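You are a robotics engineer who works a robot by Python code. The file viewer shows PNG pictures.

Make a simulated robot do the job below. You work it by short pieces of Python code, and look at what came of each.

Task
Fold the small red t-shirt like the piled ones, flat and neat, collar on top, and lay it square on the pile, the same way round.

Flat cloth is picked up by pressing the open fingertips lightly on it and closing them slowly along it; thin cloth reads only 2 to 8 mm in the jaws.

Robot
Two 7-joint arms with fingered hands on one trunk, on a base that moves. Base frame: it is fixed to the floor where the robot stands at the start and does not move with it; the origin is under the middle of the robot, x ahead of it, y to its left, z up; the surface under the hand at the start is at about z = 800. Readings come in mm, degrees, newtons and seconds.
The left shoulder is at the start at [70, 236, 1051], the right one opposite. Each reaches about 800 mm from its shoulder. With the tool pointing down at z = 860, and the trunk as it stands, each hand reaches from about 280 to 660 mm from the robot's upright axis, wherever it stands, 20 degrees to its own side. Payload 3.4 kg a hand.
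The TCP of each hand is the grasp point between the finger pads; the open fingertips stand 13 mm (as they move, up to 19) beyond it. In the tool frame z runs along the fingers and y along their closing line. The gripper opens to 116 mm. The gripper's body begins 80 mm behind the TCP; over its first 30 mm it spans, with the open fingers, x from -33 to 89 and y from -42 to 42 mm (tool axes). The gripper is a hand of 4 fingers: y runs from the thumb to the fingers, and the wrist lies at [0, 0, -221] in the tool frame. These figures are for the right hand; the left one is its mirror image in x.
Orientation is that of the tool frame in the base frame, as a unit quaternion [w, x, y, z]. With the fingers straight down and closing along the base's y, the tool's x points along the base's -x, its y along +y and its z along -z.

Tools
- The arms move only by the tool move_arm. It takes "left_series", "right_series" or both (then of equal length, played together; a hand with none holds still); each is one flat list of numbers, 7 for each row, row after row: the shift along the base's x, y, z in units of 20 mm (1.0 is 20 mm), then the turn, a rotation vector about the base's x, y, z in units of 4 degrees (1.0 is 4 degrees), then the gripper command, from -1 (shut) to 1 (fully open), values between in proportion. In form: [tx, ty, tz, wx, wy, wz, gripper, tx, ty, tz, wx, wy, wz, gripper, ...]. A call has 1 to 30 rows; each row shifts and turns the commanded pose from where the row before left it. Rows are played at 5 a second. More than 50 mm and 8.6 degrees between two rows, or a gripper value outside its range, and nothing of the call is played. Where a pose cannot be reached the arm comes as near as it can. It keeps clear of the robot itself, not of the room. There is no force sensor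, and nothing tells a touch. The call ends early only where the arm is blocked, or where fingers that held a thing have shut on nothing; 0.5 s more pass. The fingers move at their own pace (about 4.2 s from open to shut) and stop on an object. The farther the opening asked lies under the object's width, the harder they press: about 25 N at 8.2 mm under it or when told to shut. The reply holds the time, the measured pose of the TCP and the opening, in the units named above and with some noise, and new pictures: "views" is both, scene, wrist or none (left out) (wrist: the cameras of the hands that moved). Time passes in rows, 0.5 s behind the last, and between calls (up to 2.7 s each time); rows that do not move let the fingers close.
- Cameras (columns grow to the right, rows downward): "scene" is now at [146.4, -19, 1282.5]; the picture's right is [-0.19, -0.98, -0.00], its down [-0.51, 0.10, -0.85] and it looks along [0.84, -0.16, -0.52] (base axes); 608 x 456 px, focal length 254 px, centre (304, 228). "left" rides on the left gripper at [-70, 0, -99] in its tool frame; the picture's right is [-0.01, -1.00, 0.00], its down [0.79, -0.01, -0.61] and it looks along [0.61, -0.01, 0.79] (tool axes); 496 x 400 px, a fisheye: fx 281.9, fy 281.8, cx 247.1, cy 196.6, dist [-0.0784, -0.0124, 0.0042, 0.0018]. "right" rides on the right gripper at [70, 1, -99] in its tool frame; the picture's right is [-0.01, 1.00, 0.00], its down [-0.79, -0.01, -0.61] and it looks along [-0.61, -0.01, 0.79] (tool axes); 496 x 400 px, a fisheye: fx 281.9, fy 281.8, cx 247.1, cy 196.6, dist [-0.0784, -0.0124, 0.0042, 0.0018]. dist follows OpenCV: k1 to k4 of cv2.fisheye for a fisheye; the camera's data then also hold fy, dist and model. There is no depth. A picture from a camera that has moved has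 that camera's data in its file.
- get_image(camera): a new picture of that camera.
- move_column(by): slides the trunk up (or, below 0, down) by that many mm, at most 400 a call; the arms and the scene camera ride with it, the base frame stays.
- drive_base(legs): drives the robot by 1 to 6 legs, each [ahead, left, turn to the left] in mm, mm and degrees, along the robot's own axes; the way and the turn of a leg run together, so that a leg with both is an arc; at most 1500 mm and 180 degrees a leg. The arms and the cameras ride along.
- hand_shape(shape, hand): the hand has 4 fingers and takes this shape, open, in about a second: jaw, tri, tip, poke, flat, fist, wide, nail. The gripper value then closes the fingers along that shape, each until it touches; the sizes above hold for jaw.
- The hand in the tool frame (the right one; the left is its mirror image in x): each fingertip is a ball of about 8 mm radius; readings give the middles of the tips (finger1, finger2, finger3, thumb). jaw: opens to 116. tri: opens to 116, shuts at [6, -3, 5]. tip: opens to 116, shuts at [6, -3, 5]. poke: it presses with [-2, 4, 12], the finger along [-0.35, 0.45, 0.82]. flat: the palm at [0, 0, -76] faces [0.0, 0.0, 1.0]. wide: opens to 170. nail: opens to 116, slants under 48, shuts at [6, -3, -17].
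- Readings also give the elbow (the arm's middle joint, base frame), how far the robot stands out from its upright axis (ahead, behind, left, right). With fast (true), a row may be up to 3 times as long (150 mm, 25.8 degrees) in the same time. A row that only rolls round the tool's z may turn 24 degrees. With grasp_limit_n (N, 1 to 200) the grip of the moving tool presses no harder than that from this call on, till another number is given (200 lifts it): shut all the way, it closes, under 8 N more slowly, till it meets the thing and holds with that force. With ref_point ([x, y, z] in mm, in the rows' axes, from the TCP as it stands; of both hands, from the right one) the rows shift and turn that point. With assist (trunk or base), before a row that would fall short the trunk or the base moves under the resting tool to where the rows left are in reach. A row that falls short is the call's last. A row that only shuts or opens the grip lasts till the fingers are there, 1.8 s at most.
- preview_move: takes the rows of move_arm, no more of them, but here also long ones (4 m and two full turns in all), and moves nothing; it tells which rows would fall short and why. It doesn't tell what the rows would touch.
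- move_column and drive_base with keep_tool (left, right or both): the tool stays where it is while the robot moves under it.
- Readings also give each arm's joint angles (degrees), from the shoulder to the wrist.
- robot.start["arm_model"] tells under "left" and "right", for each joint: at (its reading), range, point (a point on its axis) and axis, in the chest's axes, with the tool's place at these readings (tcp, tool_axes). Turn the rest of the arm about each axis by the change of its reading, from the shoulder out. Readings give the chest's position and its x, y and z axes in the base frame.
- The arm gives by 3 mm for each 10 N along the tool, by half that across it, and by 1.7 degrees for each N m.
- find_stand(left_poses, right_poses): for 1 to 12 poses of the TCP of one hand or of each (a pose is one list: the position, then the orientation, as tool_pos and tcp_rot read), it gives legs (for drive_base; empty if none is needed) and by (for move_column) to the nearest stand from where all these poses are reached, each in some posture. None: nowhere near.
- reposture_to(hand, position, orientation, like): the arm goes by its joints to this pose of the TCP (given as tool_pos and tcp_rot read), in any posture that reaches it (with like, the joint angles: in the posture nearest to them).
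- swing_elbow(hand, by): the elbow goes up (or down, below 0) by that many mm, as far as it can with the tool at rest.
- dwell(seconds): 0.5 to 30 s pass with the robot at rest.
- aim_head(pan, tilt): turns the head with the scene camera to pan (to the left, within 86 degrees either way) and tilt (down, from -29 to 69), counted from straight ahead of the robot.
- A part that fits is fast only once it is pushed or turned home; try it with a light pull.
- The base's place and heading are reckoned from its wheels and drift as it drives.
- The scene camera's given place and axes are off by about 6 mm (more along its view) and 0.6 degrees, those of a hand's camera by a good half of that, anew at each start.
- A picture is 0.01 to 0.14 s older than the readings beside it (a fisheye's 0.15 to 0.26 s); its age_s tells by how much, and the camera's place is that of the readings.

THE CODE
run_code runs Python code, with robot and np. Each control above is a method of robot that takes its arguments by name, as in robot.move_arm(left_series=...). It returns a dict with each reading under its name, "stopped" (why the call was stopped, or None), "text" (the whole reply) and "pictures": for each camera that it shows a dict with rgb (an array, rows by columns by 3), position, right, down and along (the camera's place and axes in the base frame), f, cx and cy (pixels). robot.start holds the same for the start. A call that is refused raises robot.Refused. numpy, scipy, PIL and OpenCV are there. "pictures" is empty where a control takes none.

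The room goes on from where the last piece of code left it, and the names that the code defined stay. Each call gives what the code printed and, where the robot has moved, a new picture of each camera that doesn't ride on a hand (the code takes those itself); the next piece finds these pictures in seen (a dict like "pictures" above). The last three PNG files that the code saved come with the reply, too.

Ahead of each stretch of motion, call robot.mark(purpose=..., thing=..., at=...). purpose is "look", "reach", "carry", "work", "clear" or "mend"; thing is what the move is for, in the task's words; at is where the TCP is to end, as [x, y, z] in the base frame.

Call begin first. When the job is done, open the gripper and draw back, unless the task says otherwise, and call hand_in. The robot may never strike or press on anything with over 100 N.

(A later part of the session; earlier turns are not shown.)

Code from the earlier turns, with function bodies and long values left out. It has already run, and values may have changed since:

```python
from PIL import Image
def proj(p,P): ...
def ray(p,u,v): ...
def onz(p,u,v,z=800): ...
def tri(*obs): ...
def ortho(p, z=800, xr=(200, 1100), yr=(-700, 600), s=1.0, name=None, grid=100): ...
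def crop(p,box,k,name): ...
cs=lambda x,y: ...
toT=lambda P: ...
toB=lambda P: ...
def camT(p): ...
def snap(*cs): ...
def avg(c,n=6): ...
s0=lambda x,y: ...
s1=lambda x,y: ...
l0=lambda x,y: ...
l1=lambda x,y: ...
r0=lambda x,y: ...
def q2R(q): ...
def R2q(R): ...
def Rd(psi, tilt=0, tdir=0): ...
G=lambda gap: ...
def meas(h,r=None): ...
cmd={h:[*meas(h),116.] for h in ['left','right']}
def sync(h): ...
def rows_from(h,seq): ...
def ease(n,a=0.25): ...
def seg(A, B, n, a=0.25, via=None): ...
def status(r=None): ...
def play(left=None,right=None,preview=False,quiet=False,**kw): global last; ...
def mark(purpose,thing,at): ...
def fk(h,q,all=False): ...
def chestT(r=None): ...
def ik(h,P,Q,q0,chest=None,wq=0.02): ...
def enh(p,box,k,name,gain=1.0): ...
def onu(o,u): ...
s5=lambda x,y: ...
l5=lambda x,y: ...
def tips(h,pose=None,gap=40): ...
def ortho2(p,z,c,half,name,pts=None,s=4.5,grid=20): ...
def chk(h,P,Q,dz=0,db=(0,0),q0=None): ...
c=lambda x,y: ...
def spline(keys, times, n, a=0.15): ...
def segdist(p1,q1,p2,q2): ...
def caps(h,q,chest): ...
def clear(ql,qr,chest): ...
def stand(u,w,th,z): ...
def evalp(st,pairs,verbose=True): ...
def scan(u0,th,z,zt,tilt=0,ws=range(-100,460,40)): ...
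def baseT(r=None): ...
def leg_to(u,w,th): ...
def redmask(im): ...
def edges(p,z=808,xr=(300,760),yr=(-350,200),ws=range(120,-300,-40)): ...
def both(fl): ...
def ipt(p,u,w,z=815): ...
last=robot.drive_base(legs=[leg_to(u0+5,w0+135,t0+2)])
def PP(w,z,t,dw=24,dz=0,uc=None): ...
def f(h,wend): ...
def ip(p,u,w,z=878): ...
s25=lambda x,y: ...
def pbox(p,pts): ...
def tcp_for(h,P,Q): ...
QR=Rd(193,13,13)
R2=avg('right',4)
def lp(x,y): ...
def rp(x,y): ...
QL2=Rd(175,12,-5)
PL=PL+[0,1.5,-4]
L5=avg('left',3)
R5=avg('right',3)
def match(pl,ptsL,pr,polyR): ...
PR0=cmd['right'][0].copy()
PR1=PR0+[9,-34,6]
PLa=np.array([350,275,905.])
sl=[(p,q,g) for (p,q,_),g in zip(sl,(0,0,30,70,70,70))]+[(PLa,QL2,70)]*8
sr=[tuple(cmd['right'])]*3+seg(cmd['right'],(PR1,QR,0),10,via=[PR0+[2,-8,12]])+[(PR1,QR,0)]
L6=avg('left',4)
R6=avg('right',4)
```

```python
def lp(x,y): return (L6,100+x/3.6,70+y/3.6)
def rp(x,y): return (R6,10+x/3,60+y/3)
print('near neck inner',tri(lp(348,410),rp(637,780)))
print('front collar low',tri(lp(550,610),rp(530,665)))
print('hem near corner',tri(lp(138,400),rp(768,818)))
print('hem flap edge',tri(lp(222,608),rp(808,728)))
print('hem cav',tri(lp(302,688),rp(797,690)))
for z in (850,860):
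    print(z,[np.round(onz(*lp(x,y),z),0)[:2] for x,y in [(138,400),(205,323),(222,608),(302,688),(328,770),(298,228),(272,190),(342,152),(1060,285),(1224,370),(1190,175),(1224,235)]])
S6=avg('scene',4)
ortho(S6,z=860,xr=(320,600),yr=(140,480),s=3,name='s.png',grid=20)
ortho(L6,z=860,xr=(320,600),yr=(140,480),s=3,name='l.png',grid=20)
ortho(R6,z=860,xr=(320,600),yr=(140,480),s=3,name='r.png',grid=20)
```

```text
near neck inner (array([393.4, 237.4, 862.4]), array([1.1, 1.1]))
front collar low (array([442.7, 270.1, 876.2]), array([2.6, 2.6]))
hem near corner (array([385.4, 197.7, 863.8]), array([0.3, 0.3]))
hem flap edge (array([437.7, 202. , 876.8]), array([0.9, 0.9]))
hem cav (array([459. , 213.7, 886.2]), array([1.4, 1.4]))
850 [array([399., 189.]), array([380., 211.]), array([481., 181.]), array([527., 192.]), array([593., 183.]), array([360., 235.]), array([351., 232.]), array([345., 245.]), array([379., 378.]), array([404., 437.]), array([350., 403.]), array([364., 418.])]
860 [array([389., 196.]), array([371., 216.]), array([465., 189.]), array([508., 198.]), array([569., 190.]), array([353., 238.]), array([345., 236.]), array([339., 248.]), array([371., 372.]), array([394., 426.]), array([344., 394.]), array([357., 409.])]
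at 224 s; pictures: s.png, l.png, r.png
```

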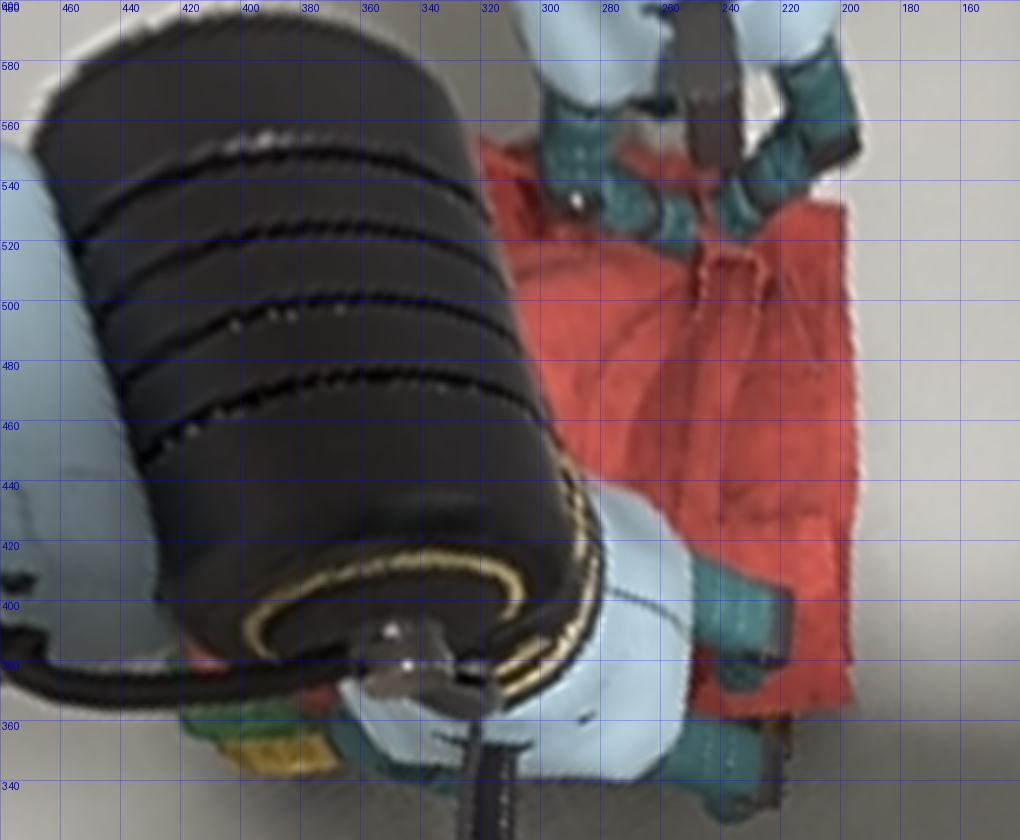

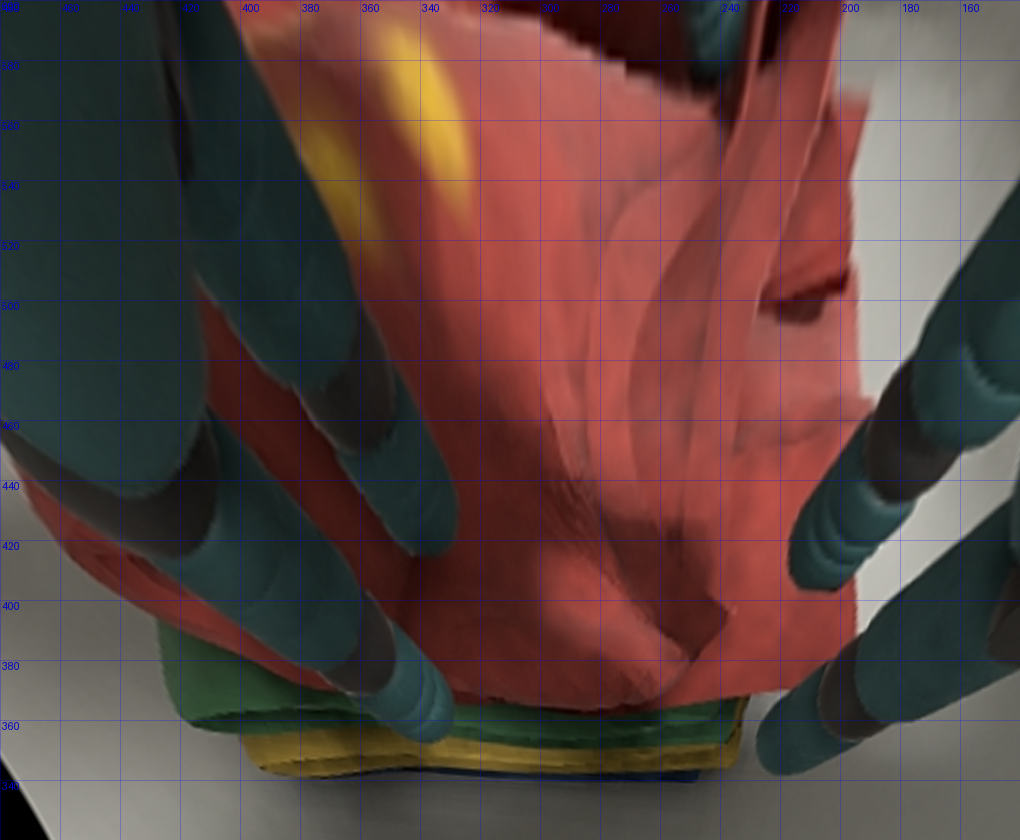

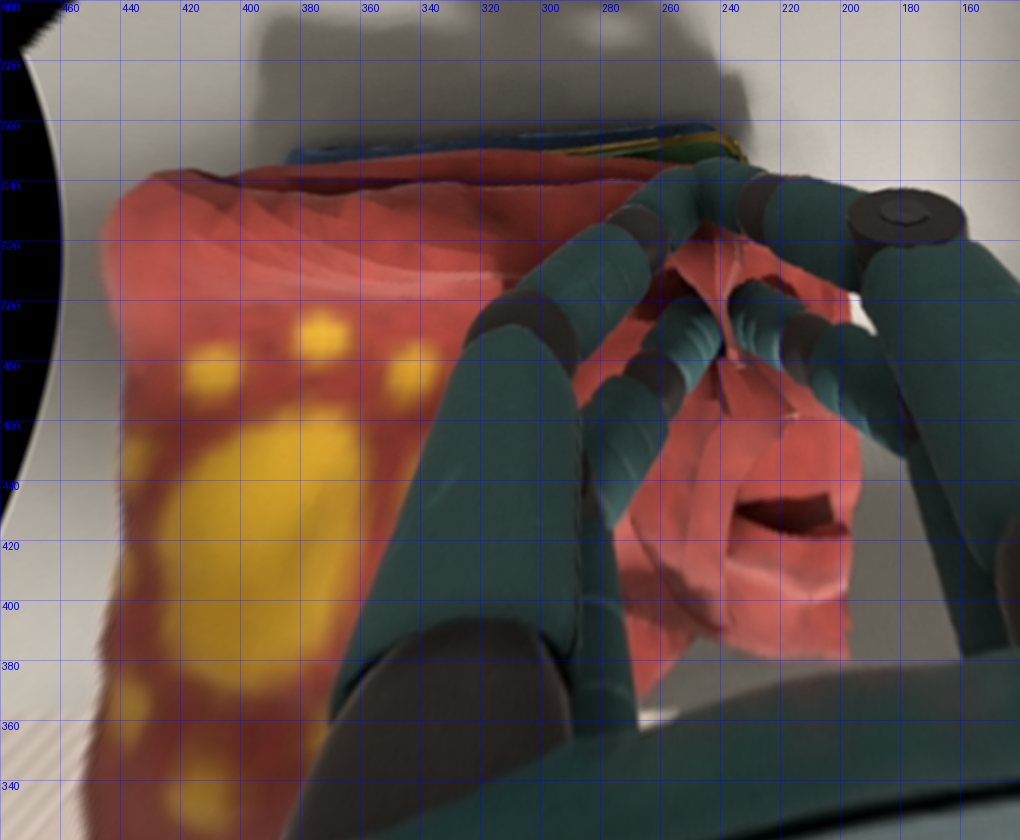

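```python
enh(L6,(150,140,290,310),7,'l.png',0.8)
enh(R6,(165,215,310,340),8,'r.png',0.8)
enh(S6,(330,205,400,315),10,'s.png',0.6)
```

```text
at 224 s; pictures: l.png, r.png, s.png
```

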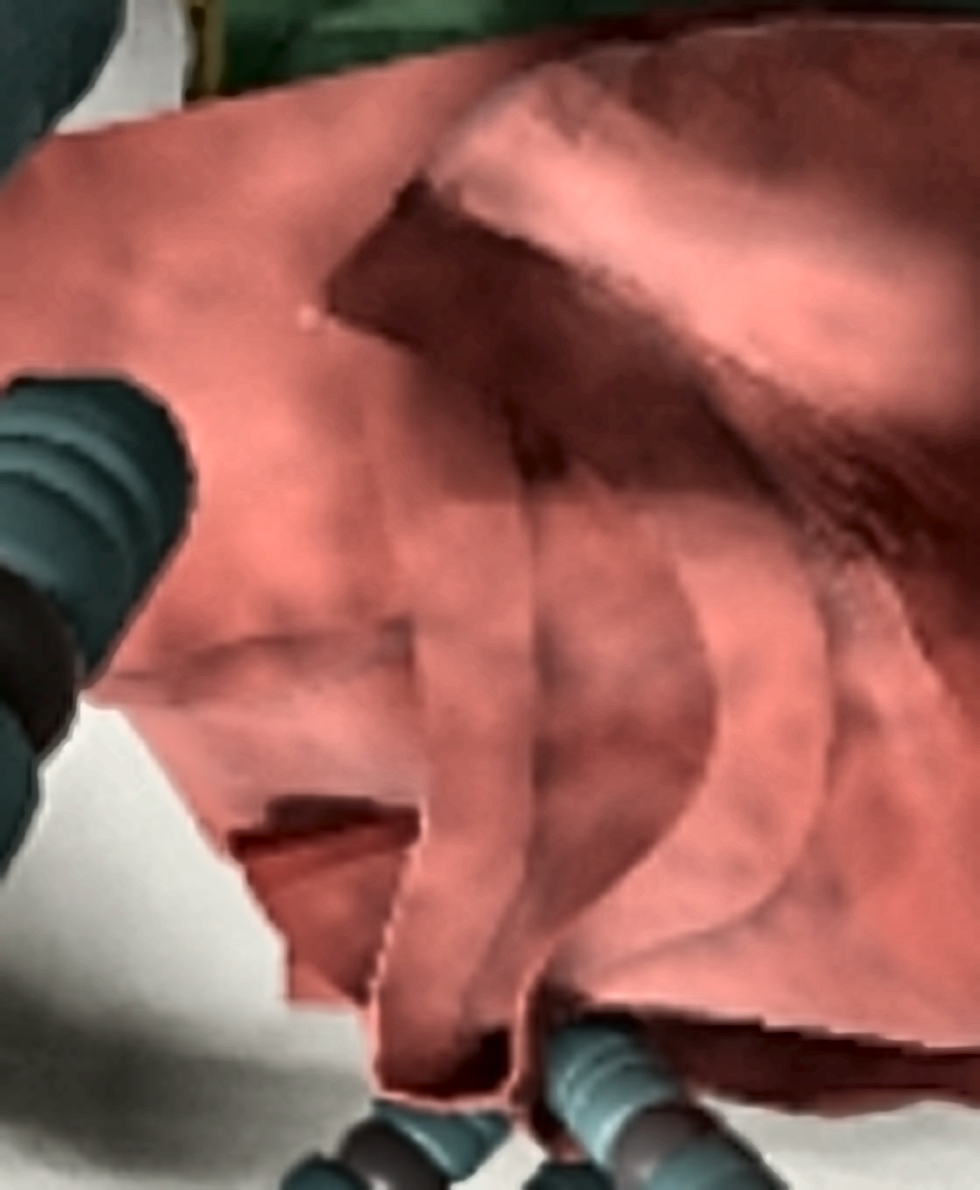

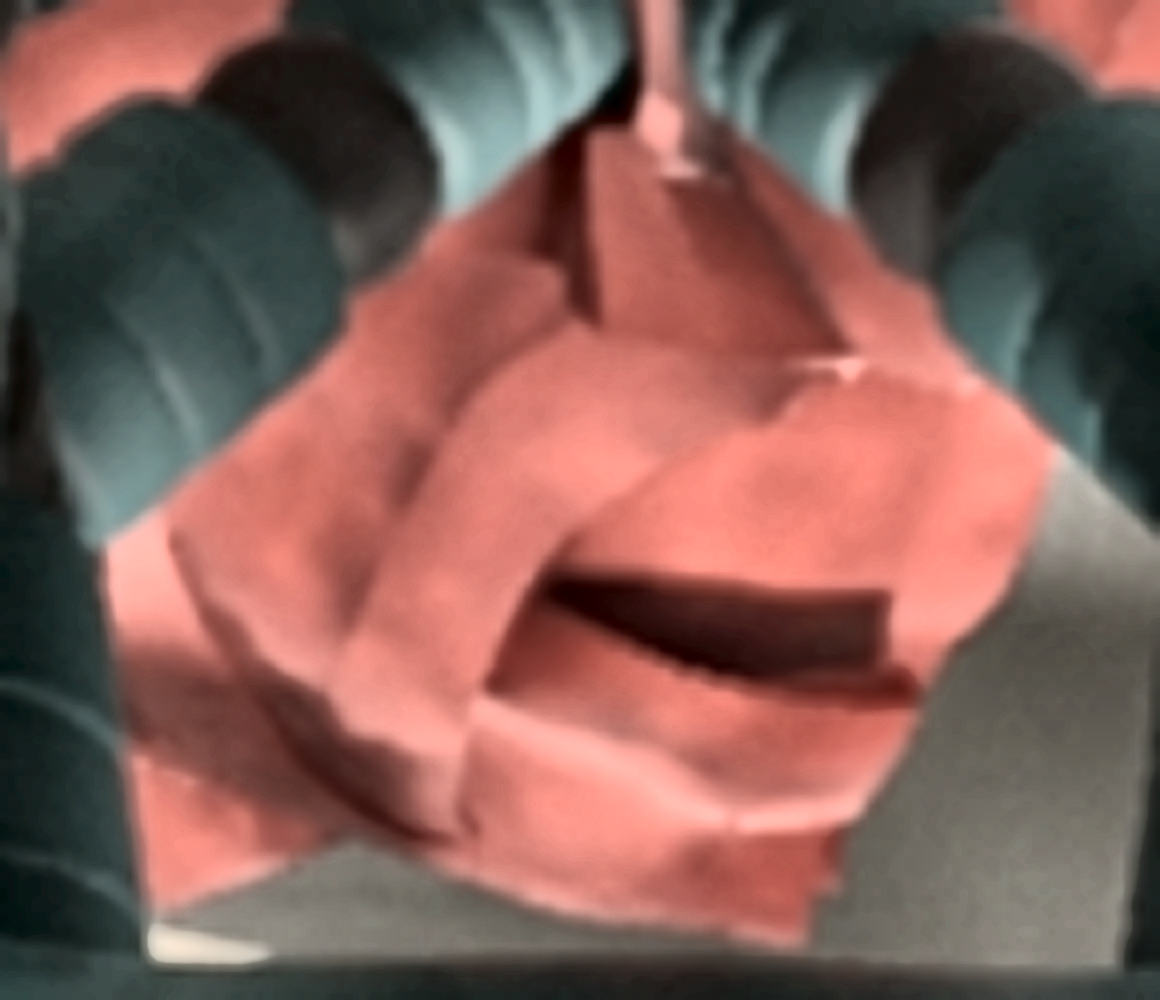

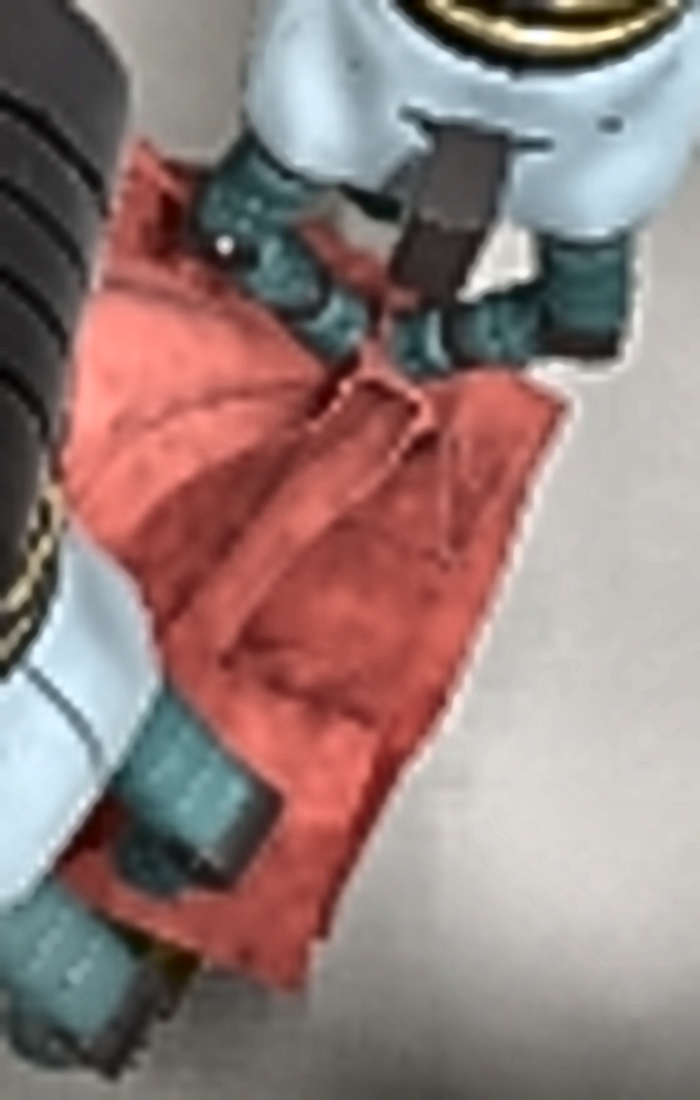

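```python
def lp(x,y): return (L6,150+x/7,140+y/7)
def rp(x,y): return (R6,165+x/8,215+y/8)
print('back rib outer edge')
match(lp,[(330,315),(375,440),(405,560),(418,680),(422,800),(395,920),(375,1010),(378,1085)],rp,[(465,840),(462,780),(475,700),(505,630),(560,545),(650,470),(760,420),(850,370)])
print('near flap edge')
match(lp,[(400,625),(250,640),(90,695)],rp,[(475,700),(620,745),(730,820),(855,810)])
print('far flap edge')
match(lp,[(400,805),(270,800)],rp,[(550,578),(700,585),(890,595)])
print('front rib inner')
match(lp,[(410,350),(560,450),(660,540),(715,700)],rp,[(465,840),(400,830),(300,760),(230,640),(170,530)])
```

```text
back rib outer edge
(330, 315) (array([398.8, 237.1, 858.2]), array([0., 0.])) 463 776
(375, 440) (array([414.2, 238.6, 861.7]), array([0.4, 0.4])) 475 702
(405, 560) (array([423.5, 240.2, 870.5]), array([1., 1.])) 475 702
(418, 680) (array([432.4, 240.9, 879.7]), array([0.7, 0.7])) 474 708
(422, 800) (array([440.5, 241.3, 889.6]), array([0., 0.])) 471 725
(395, 920) (array([471.6, 231.8, 889. ]), array([0., 0.])) 677 458
(375, 1010) (array([483.3, 227.3, 896.2]), array([0., 0.])) 784 407
(378, 1085) (array([491.7, 226.4, 903.3]), array([0., 0.])) 837 377
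near flap edge
(400, 625) (array([428.5, 239.9, 875.1]), array([0.2, 0.2])) 475 700
(250, 640) (array([426.7, 224.4, 877.7]), array([0., 0.])) 643 760
(90, 695) (array([429.3, 206.1, 882.8]), array([0., 0.])) 855 810
far flap edge
(400, 805) (array([452.8, 235.9, 883.3]), array([0., 0.])) 570 579
(270, 800) (array([453.9, 220.1, 882. ]), array([0., 0.])) 770 589
front rib inner
(410, 350) (array([397.8, 246. , 864.3]), array([0., 0.])) 369 809
(560, 450) (array([413.2, 258.6, 864.9]), array([0., 0.])) 260 691
(660, 540) (array([429.2, 267.3, 864.9]), array([0., 0.])) 184 557
(715, 700) (array([443.2, 270. , 876.4]), array([2.2, 2.2])) 170 530
at 224 s; pictures: none, as the robot has not moved
```

```python
print([ (j['range']) for j in robot.start['arm_model']['left']['joints']] if 'joints' in robot.start['arm_model']['left'] else robot.start['arm_model']['left'])
def Qs(psi,tw,tu):
    v=np.array([np.tan(np.radians(tu)),np.tan(np.radians(tw))]); return Rd(psi,np.degrees(np.arctan(np.linalg.norm(v))),np.degrees(np.arctan2(v[1],v[0])))
for psi in (172,):
  for tw in (15,20,25,30,35):
    Q=Qs(psi,tw,5)
    P=tcp_for('left',[416,245,878],Q)
    sl=seg(cmd['left'],(P,Q,30),10)
    t=robot.preview_move(left_series=rows_from('left',sl))['text']
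    print(psi,tw,t[:260].replace('\n',' | '))
```

```text
{'at': [133.79, 0.81, -134.12, 33.65, -33.46, 107.44, -66.12], 'range': [[-66.0, 170.0], [-23.0, 147.0], [-147.0, 147.0], [2.0, 144.0], [-164.0, 164.0], [-115.0, 115.0], [-172.0, 172.0]], 'point': [[67.3, 170.1, 0.1], [67.3, 237.0, 0.1], [126.4, 238.2, 57.0], [278.3, 220.5, 175.6], [362.7, 200.4, 228.0], [542.4, 120.8, 290.7], [542.7, 120.7, 235.7]], 'axis': [[0.0, -1.0, 0.0009], [-0.6939, 0.0006, 0.7201], [-0.72, -0.0148, -0.6938], [0.491, 0.6957, -0.5244], [-0.8711, 0.3856, -0.304], [0.4045, 0.9145, 0.001], [-0.0045, 0.0009, 1.0]], 'slides': [False, False, False, False, False, False, False], 'tcp': [543.4, 120.6, 69.3], 'tool_axes': [[-1.0, -0.0004, -0.0045], [-0.0004, 1.0, -0.0009], [0.0045, -0.0009, -1.0]]}
172 15 every row is in reach | left fingertips at the last pose, as now bent (base frame): [[536.0, 32.0, 866.0], [570.0, 15.0, 867.0], [608.0, 88.0, 890.0], [574.0, 106.0, 889.0]]
172 20 every row is in reach | left fingertips at the last pose, as now bent (base frame): [[537.0, 33.0, 863.0], [570.0, 16.0, 863.0], [607.0, 87.0, 893.0], [574.0, 105.0, 893.0]]
172 25 every row is in reach | left fingertips at the last pose, as now bent (base frame): [[537.0, 34.0, 860.0], [571.0, 17.0, 860.0], [607.0, 86.0, 897.0], [573.0, 103.0, 897.0]]
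172 30 every row is in reach | left fingertips at the last pose, as now bent (base frame): [[538.0, 36.0, 857.0], [571.0, 18.0, 857.0], [606.0, 84.0, 900.0], [572.0, 101.0, 901.0]]
172 35 every row is in reach | left fingertips at the last pose, as now bent (base frame): [[538.0, 38.0, 854.0], [572.0, 20.0, 853.0], [605.0, 82.0, 903.0], [571.0, 100.0, 904.0]]
at 226 s; pictures: scene
```

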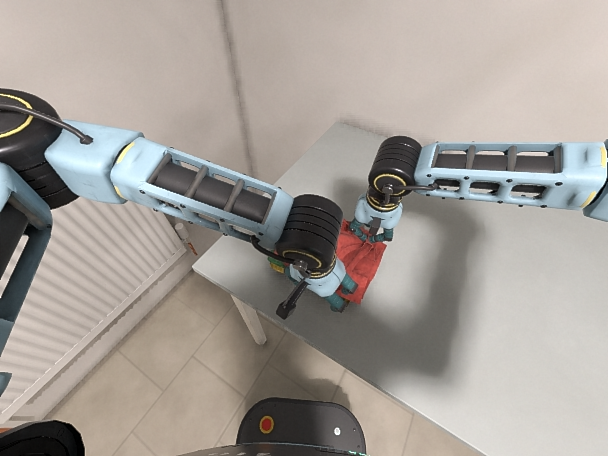

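```python
QS=Qs(176,25,5)
def tcp_thumb(Pt,Q,gap): return np.asarray(Pt,float)-Q.apply([19,-(gap/2+8),5])
PS=tcp_thumb([414,221,866],QS,36)
print(PS,tips('left',(PS,QS),36))
mark('mend','collar of the red t-shirt, near side',PS)
sl=seg(cmd['left'],(PS,QS,36),12,via=[[370,255,925],PS+[0,-6,38]])+[(PS,QS,36)]
for s in sl: print(s[0].round(), tips('left',(s[0],s[1]),50)[:,2].min().round())
PR2=PR1+[-3,0,22]
sr=seg(cmd['right'],(PR2,QR,0),6)+[(PR2,QR,0)]*7
t=robot.preview_move(left_series=rows_from('left',sl),right_series=rows_from('right',sr))['text'];print(t[:200])
if 'every row' in t:
    play(left=sl,right=sr)
    L7=avg('left',4); R7=avg('right',4)
    enh(L7,(130,100,400,350),4.5,'l.png',0.6)
    enh(R7,(165,215,330,345),7,'r.png',0.8)
    print(last['left_fingertips'],last['right_fingertips'])
```

```text
[393.33613096 196.940441   858.50719432] [[376.17061794 224.06675617 864.12040981]
 [373.46269757 177.09384158 841.97966768]
 [414.         221.         866.        ]
 [411.29207964 174.02708541 843.85925787]]
[351. 274. 906.] 897.0
[355. 269. 909.] 899.0
[361. 260. 911.] 901.0
[368. 249. 911.] 899.0
[374. 237. 908.] 895.0
[379. 226. 904.] 889.0
[384. 216. 897.] 881.0
[388. 207. 888.] 872.0
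[391. 200. 878.] 860.0
[393. 197. 867.] 848.0
[393. 197. 861.] 841.0
[393. 197. 859.] 839.0
[393. 197. 859.] 839.0
every row is in reach
left fingertips at the last pose, as now bent (base frame): [[520.0, -13.0, 835.0], [554.0, -28.0, 836.0], [585.0, 43.0, 873.0], [550.0, 59.0, 872.0]]
right fingertips at the las
t 228.7 stopped None base [185.1, 73.7, 7.1] chest [  29.  128. 1159.]
left [394.6 195.8 858.5] cmd [393.3 196.9 858.5] rot err 0.2 gap 35.9 j [92.5, -22.2, -110.0, 77.9, -95.2, 92.5, 159.4] elb [ 257.  365. 1160.]
right [523.8 244.8 921.6] cmd [522.9 244.9 921.1] rot err 0.2 gap 0.0 j [105.2, 34.4, -111.0, 104.9, -94.1, 73.5, -5.4] elb [ 465.  -63. 1212.]
[[-19.4, 26.3, 3.9], [19.6, 25.9, 5.4], [19.0, -24.9, 4.3], [-18.4, -25.9, 5.0]] [[18.5, 6.1, 6.4], [-18.7, 8.5, 4.1], [-19.3, -7.4, 3.7], [20.0, -2.9, 3.9]]
at 229 s; pictures: scene, l.png, r.png
```

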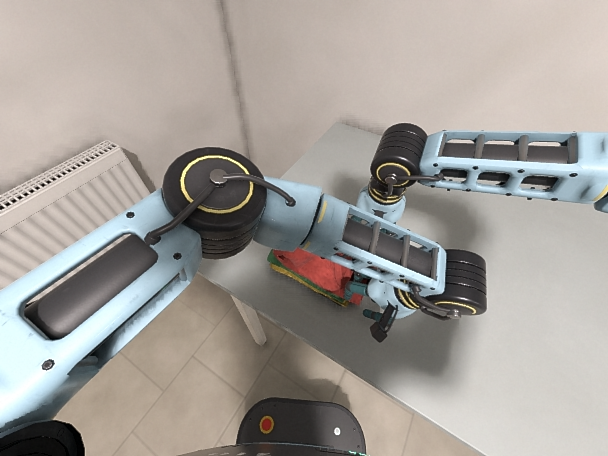

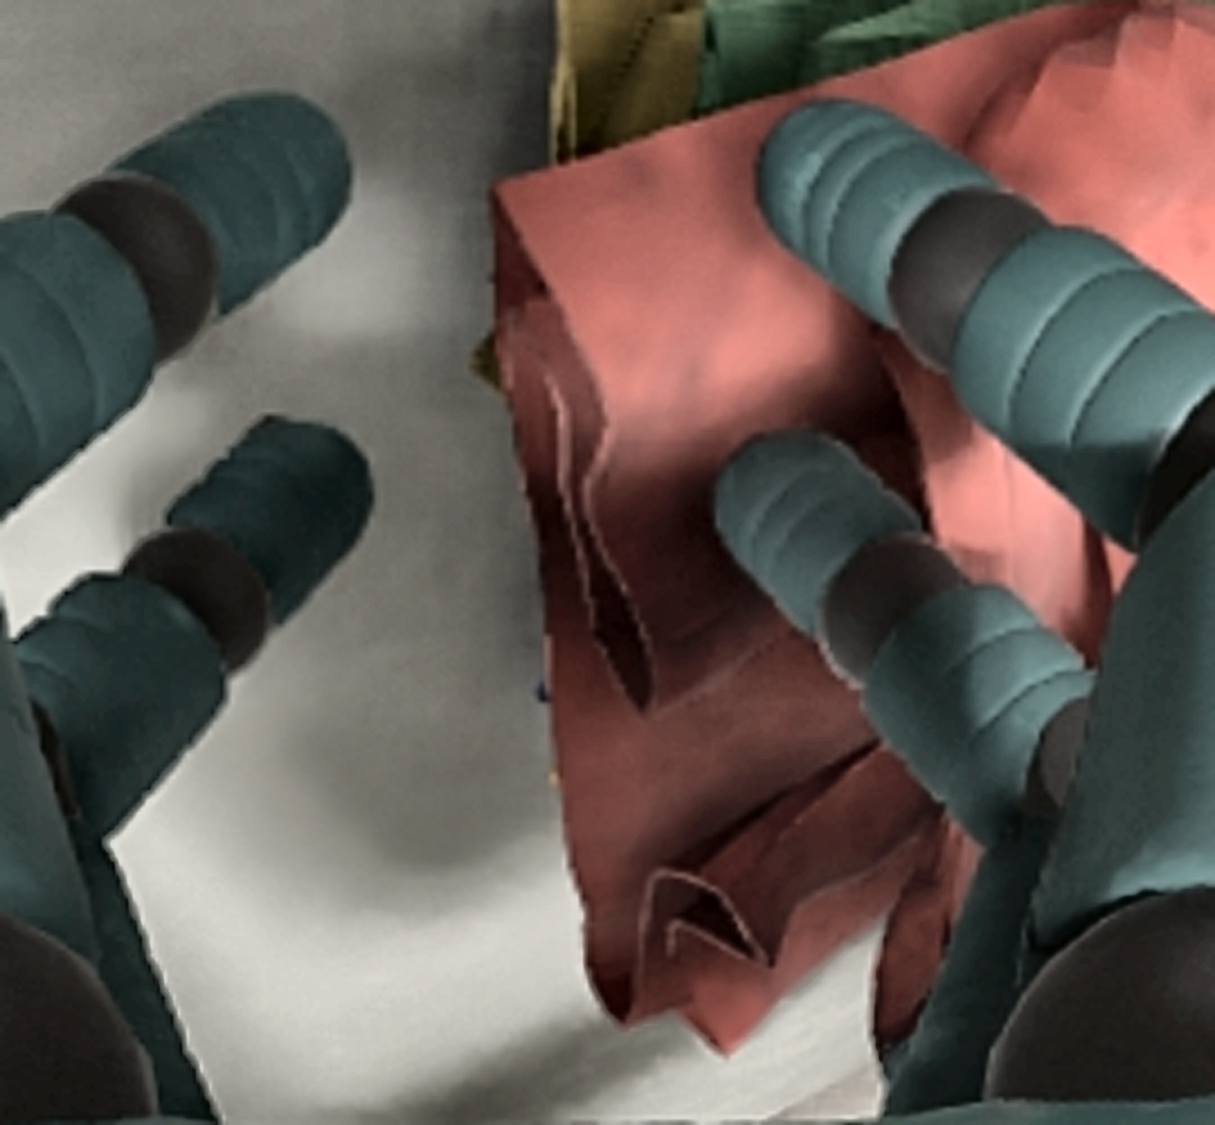

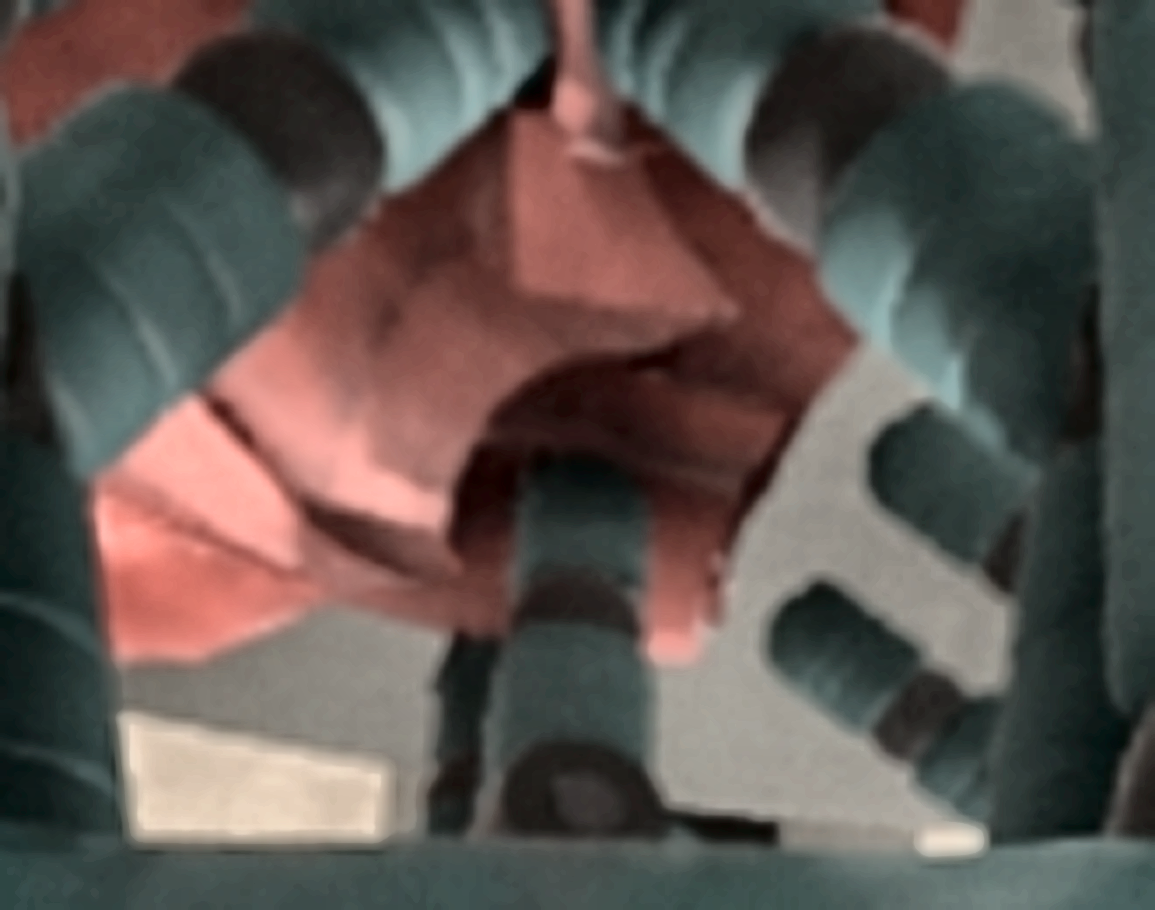

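```python
def tcp_low(Pt,Q,gap): return np.asarray(Pt,float)-Q.apply([19,(gap/2+8),5])
P0=cmd['left'][0].copy()
PS=tcp_low([414,222,867],QS,36)
print(PS,tips('left',(PS,QS),36))
mark('mend','collar of the red t-shirt, near side',PS)
keys=[(P0,QS,36),(P0+[0,4,34],QS,36),(P0+[1,22,46],QS,36),(PS+[0,-3,14],QS,36),(PS,QS,36)]
sl=spline(keys,[0,0.33,0.55,0.8,1],10)+[(PS,QS,36)]
for s in sl: print(tips('left',(s[0],s[1]),36)[2:].round().tolist())
play(left=sl)
L7=avg('left',4); R7=avg('right',4)
enh(L7,(130,100,400,350),4.5,'l.png',0.6)
enh(R7,(165,215,330,345),7,'r.png',0.8)
print(last['left_fingertips'],last['right_fingertips'])
```

```text
[396.04405132 244.91335559 881.64793646] [[378.8785383  272.03967076 887.26115194]
 [376.17061794 225.06675617 865.12040981]
 [416.70792036 268.97291459 889.14074213]
 [414.         222.         867.        ]]
[[414.0, 221.0, 871.0], [411.0, 174.0, 849.0]]
[[414.0, 222.0, 884.0], [411.0, 175.0, 862.0]]
[[414.0, 224.0, 895.0], [411.0, 177.0, 873.0]]
[[414.0, 227.0, 904.0], [411.0, 180.0, 882.0]]
[[415.0, 238.0, 911.0], [412.0, 191.0, 889.0]]
[[416.0, 250.0, 911.0], [413.0, 203.0, 889.0]]
[[416.0, 262.0, 906.0], [414.0, 215.0, 884.0]]
[[417.0, 267.0, 900.0], [414.0, 220.0, 878.0]]
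[[417.0, 269.0, 892.0], [414.0, 222.0, 870.0]]
[[417.0, 269.0, 889.0], [414.0, 222.0, 867.0]]
[[417.0, 269.0, 889.0], [414.0, 222.0, 867.0]]
t 231.1 stopped None base [185.1, 73.7, 7.1] chest [  29.  128. 1159.]
left [396.6 243.9 881.7] cmd [396.  244.9 881.6] rot err 0.2 gap 35.9 j [96.4, -12.3, -108.3, 87.3, -95.1, 92.8, 158.1] elb [ 252.  413. 1179.]
right [523.8 244.6 921.7] cmd [522.9 244.9 921.1] rot err 0.2 gap 0.0 j [105.2, 34.5, -111.0, 105.0, -94.1, 73.5, -5.4] elb [ 465.  -63. 1212.]
[[-19.4, 26.3, 3.9], [19.6, 25.9, 5.4], [19.0, -24.9, 4.3], [-18.4, -25.9, 5.0]] [[18.5, 6.1, 6.4], [-18.7, 8.5, 4.1], [-19.3, -7.4, 3.7], [20.0, -2.9, 3.9]]
at 232 s; pictures: scene, l.png, r.png
```

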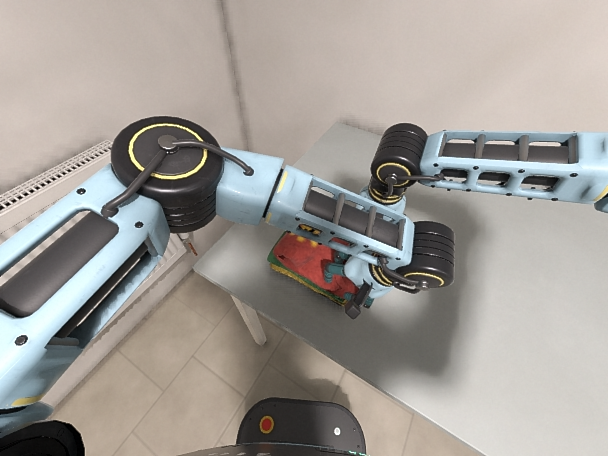

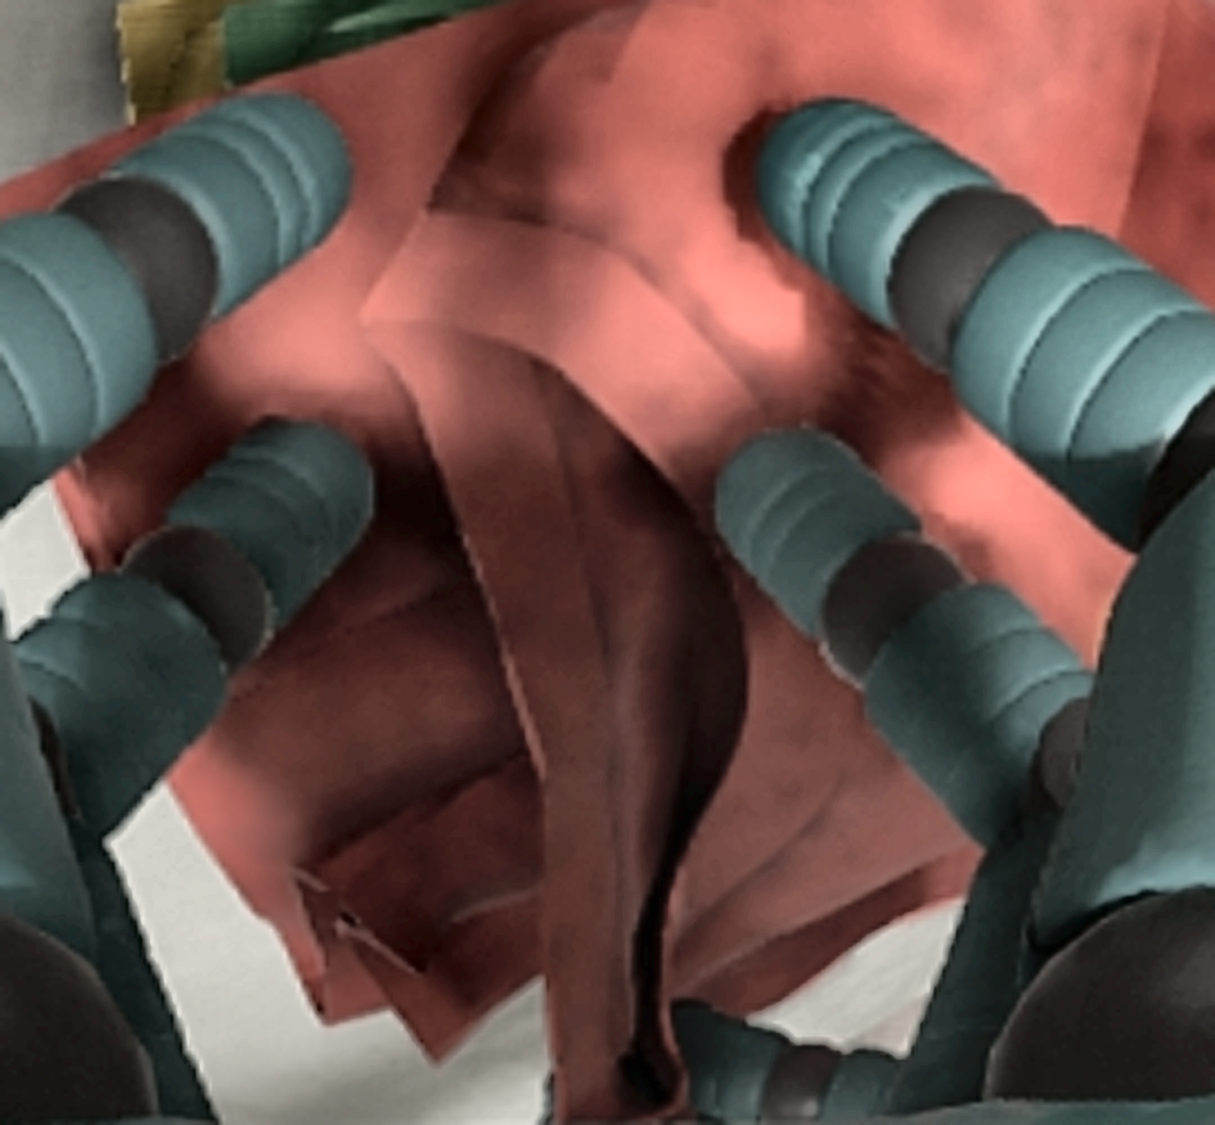

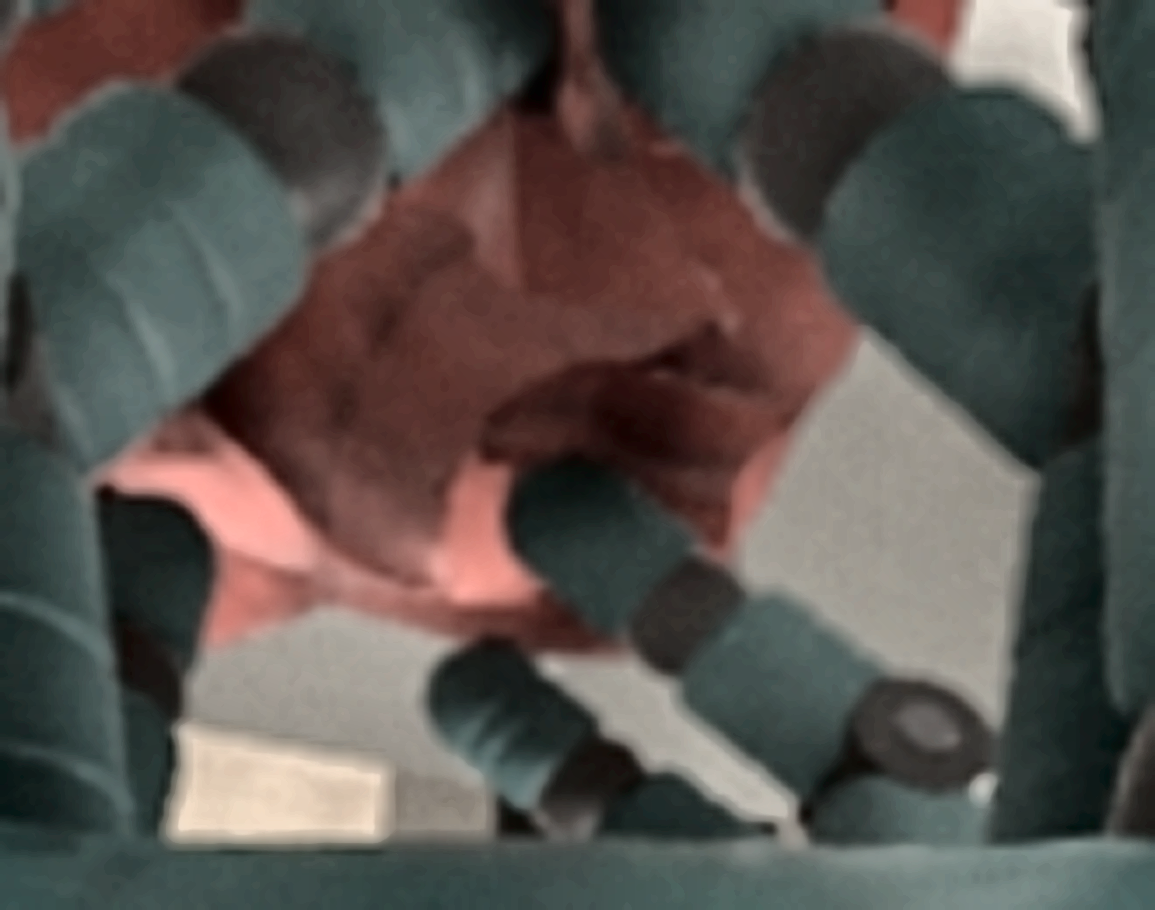

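```python
def lp(x,y): return (L7,130+x/4.5,100+y/4.5)
def rp(x,y): return (R7,165+x/7,215+y/7)
print('neck',tri(lp(365,320),rp(437,585)))
match(lp,[(410,390),(445,490),(480,590),(515,700),(545,800),(548,950),(555,1110)],rp,[(437,585),(440,520),(462,450),(495,405),(560,365),(640,352),(735,320)])
for u in (405,414,420,430):
    for x,y in [(410,390),(445,490),(480,590),(515,700)]:
        p,a,b=lp(x,y); d=ray(p,a,b); X=p['position']+d*(u-p['position'][0])/d[0]; print(u,X.round(),end=' ')
    print()
```

```text
neck (array([396.7, 234.1, 864. ]), array([0.7, 0.7]))
(410, 390) (array([402.8, 235.6, 870.1]), array([1.4, 1.4])) 437 585
(445, 490) (array([410.7, 236.1, 877.8]), array([1., 1.])) 437 585
(480, 590) (array([418.8, 236.6, 885.6]), array([0.5, 0.5])) 437 585
(515, 700) (array([431.8, 237.8, 891.5]), array([0., 0.])) 439 538
(545, 800) (array([446.4, 238.5, 896.6]), array([0., 0.])) 456 468
(548, 950) (array([467.8, 233.7, 905.9]), array([0., 0.])) 555 368
(555, 1110) (array([486.3, 226.6, 921.8]), array([0., 0.])) 706 330
405 [405. 238. 867.] 405 [405. 235. 883.] 405 [405. 233. 897.] 405 [405. 231. 910.] 
414 [414. 241. 857.] 414 [414. 238. 875.] 414 [414. 236. 890.] 414 [414. 233. 904.] 
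420 [420. 243. 850.] 420 [420. 240. 869.] 420 [420. 237. 885.] 420 [420. 235. 900.] 
430 [430. 246. 838.] 430 [430. 243. 859.] 430 [430. 240. 876.] 430 [430. 237. 893.]
at 232 s; pictures: none, as the robot has not moved
```

```python
path=[([415,227,866.5],36),([416,235,866],33),([417,243,866],29),([417,248,866.5],24),([417,250,867.5],19),([417,250.5,868.5],14),([417,251,869.5],9),([417,251,870],4),([417,251,870.5],0),([417,251,870.5],0),([417,251,870.5],0)]
sl=[(tcp_low(p,QS,max(g,0)),QS,g) for p,g in path]
mark('mend','collar of the red t-shirt, near side',sl[-1][0])
play(left=sl)
L8=avg('left',3); R8=avg('right',3)
enh(L8,(130,100,400,350),4.5,'l.png',0.6)
enh(R8,(165,215,330,345),7,'r.png',0.8)
print(last['left_fingertips'],last['right_fingertips'])
```

```text
t 235.6 stopped None base [185.1, 73.7, 7.1] chest [  29.  128. 1159.]
left [398.4 256.7 877.1] cmd [398.1 257.7 877.5] rot err 0.2 gap 0.0 j [96.3, -10.3, -109.2, 88.5, -95.8, 91.9, 157.5] elb [ 250.  421. 1179.]
right [523.8 244.7 921.7] cmd [522.9 244.9 921.1] rot err 0.2 gap 0.0 j [105.2, 34.5, -111.0, 105.0, -94.1, 73.5, -5.4] elb [ 465.  -63. 1212.]
[[-18.6, 5.3, 5.9], [19.3, 8.2, 5.7], [18.7, -8.1, 6.4], [-19.4, -4.1, 5.4]] [[18.5, 6.1, 6.4], [-18.7, 8.5, 4.1], [-19.3, -7.4, 3.7], [20.0, -2.9, 3.9]]
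at 236 s; pictures: scene, l.png, r.png
```

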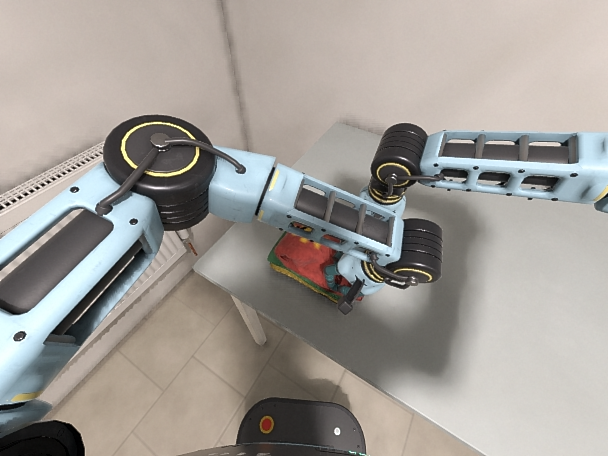

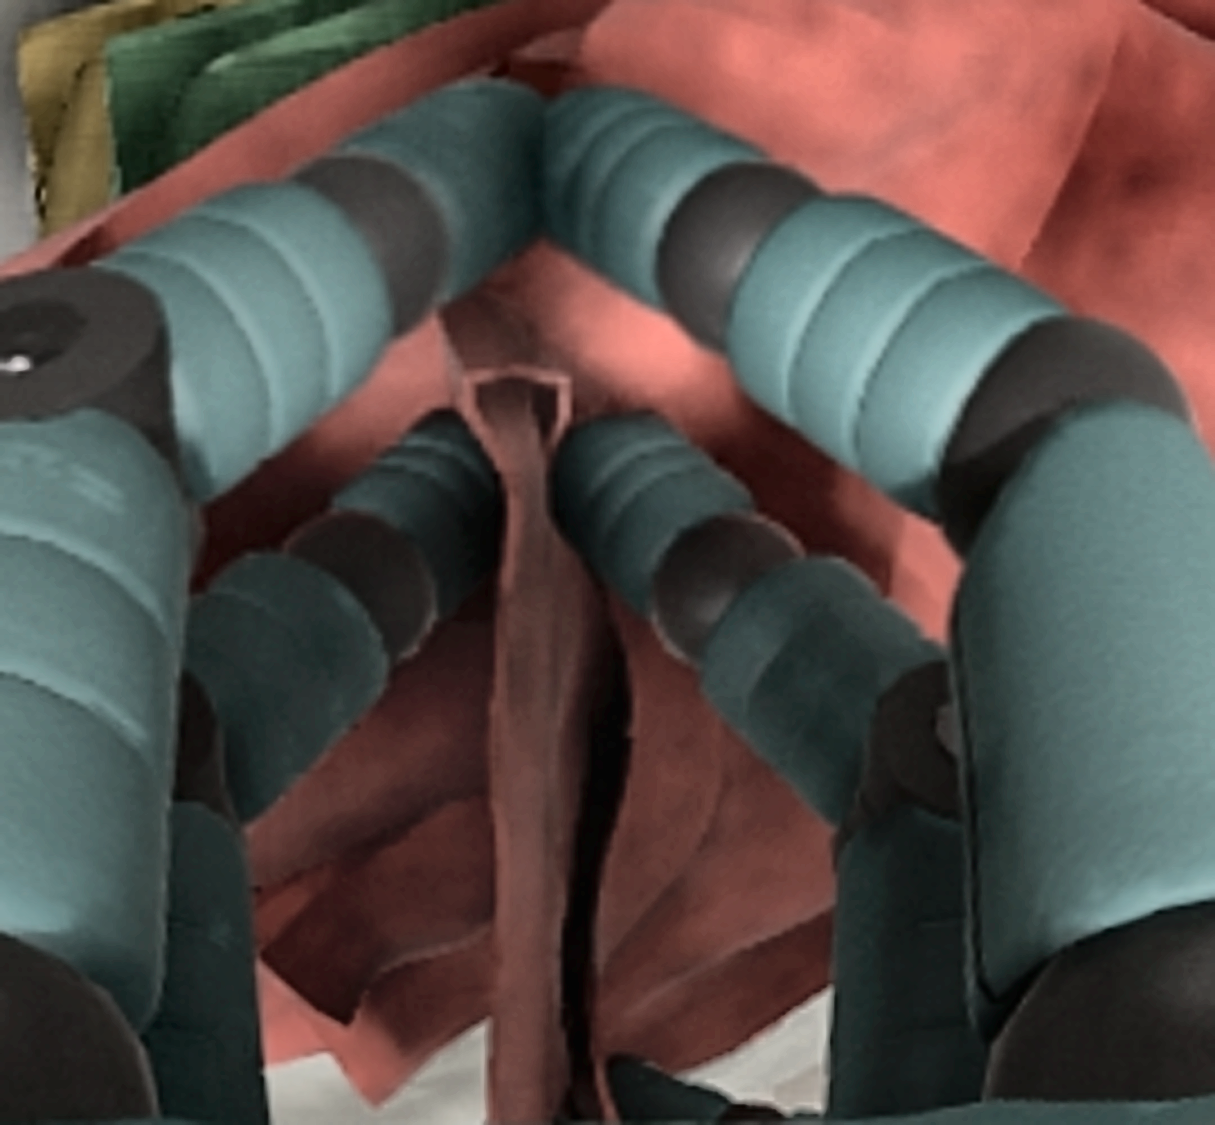

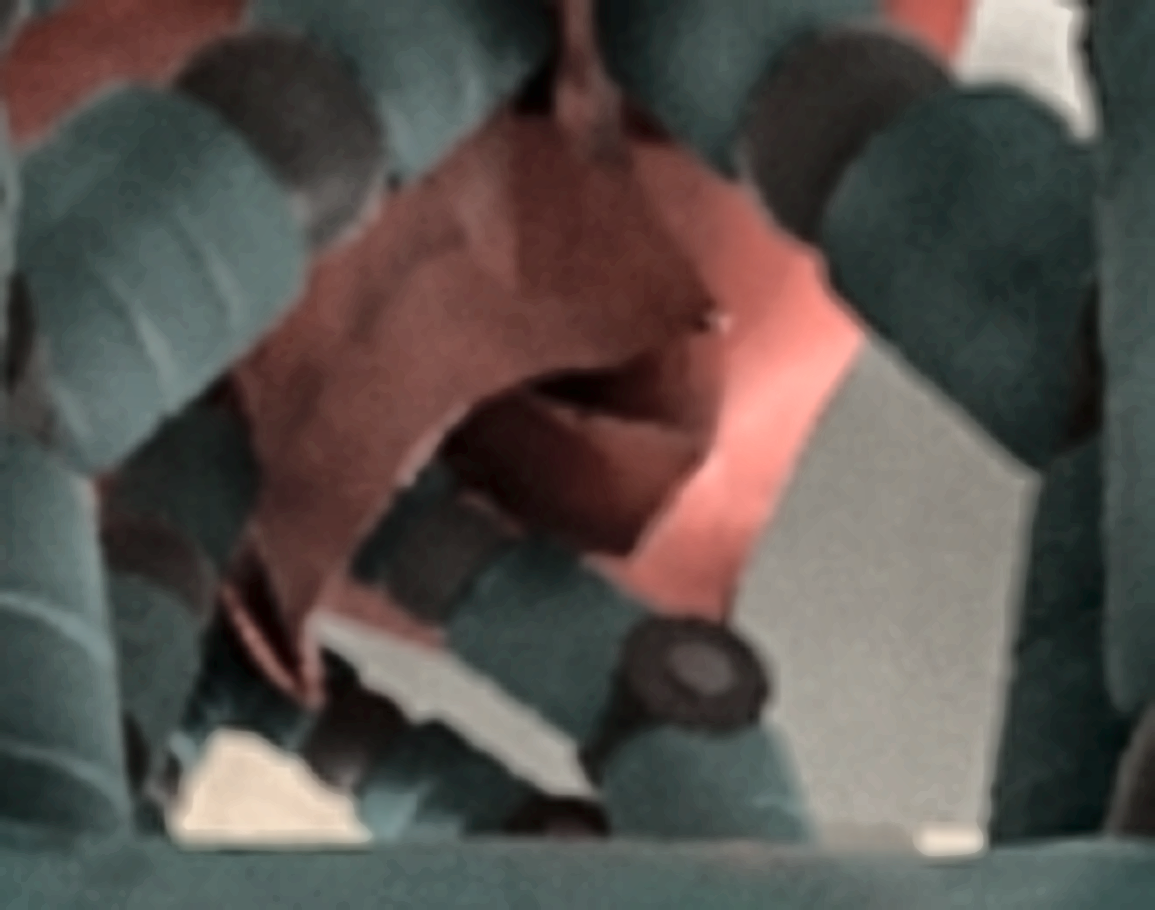

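```python
PL0=cmd['left'][0].copy(); PL1=PL0+[1,-33,19]
PR3=np.array([527.5,237,903.])
mark('mend','top half of the red t-shirt, drawn level with its hem',PL1)
sl=seg(cmd['left'],(PL1,QS,0),10,via=[PL0+[0,0,24],PL0+[0,-12,26]])+[(PL1,QS,0)]
sr=seg(cmd['right'],(PR3,QR,0),10)+[(PR3,QR,0)]
t=robot.preview_move(left_series=rows_from('left',sl),right_series=rows_from('right',sr))['text'];print(t[:60])
if 'every row' in t:
    play(left=sl,right=sr)
    L9=avg('left',4); R9=avg('right',4)
    Image.fromarray(L9['rgb']).resize((1240,1000),Image.BICUBIC).save('l.png')
    Image.fromarray(R9['rgb']).resize((1240,1000),Image.BICUBIC).save('r.png')
    print(last['left_fingertips'],last['right_fingertips'])
```

```text
every row is in reach
left fingertips at the last pose, as n
t 239.0 stopped None base [185.1, 73.7, 7.1] chest [  29.  128. 1159.]
left [399.3 223.7 895.9] cmd [399.1 224.7 896.5] rot err 0.2 gap 0.0 j [97.2, -15.8, -106.3, 84.0, -93.5, 94.8, 157.7] elb [ 254.  395. 1183.]
right [527.9 236.4 903.8] cmd [527.5 237.  903. ] rot err 0.2 gap 0.0 j [103.5, 35.7, -112.3, 105.4, -96.4, 71.7, -5.5] elb [ 466.  -69. 1204.]
[[-18.6, 5.3, 5.9], [19.3, 8.2, 5.7], [18.7, -8.1, 6.4], [-19.1, -3.0, 3.9]] [[18.5, 6.1, 6.4], [-18.7, 8.5, 4.1], [-19.3, -7.4, 3.7], [20.0, -2.9, 3.9]]
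at 240 s; pictures: scene, l.png, r.png
```

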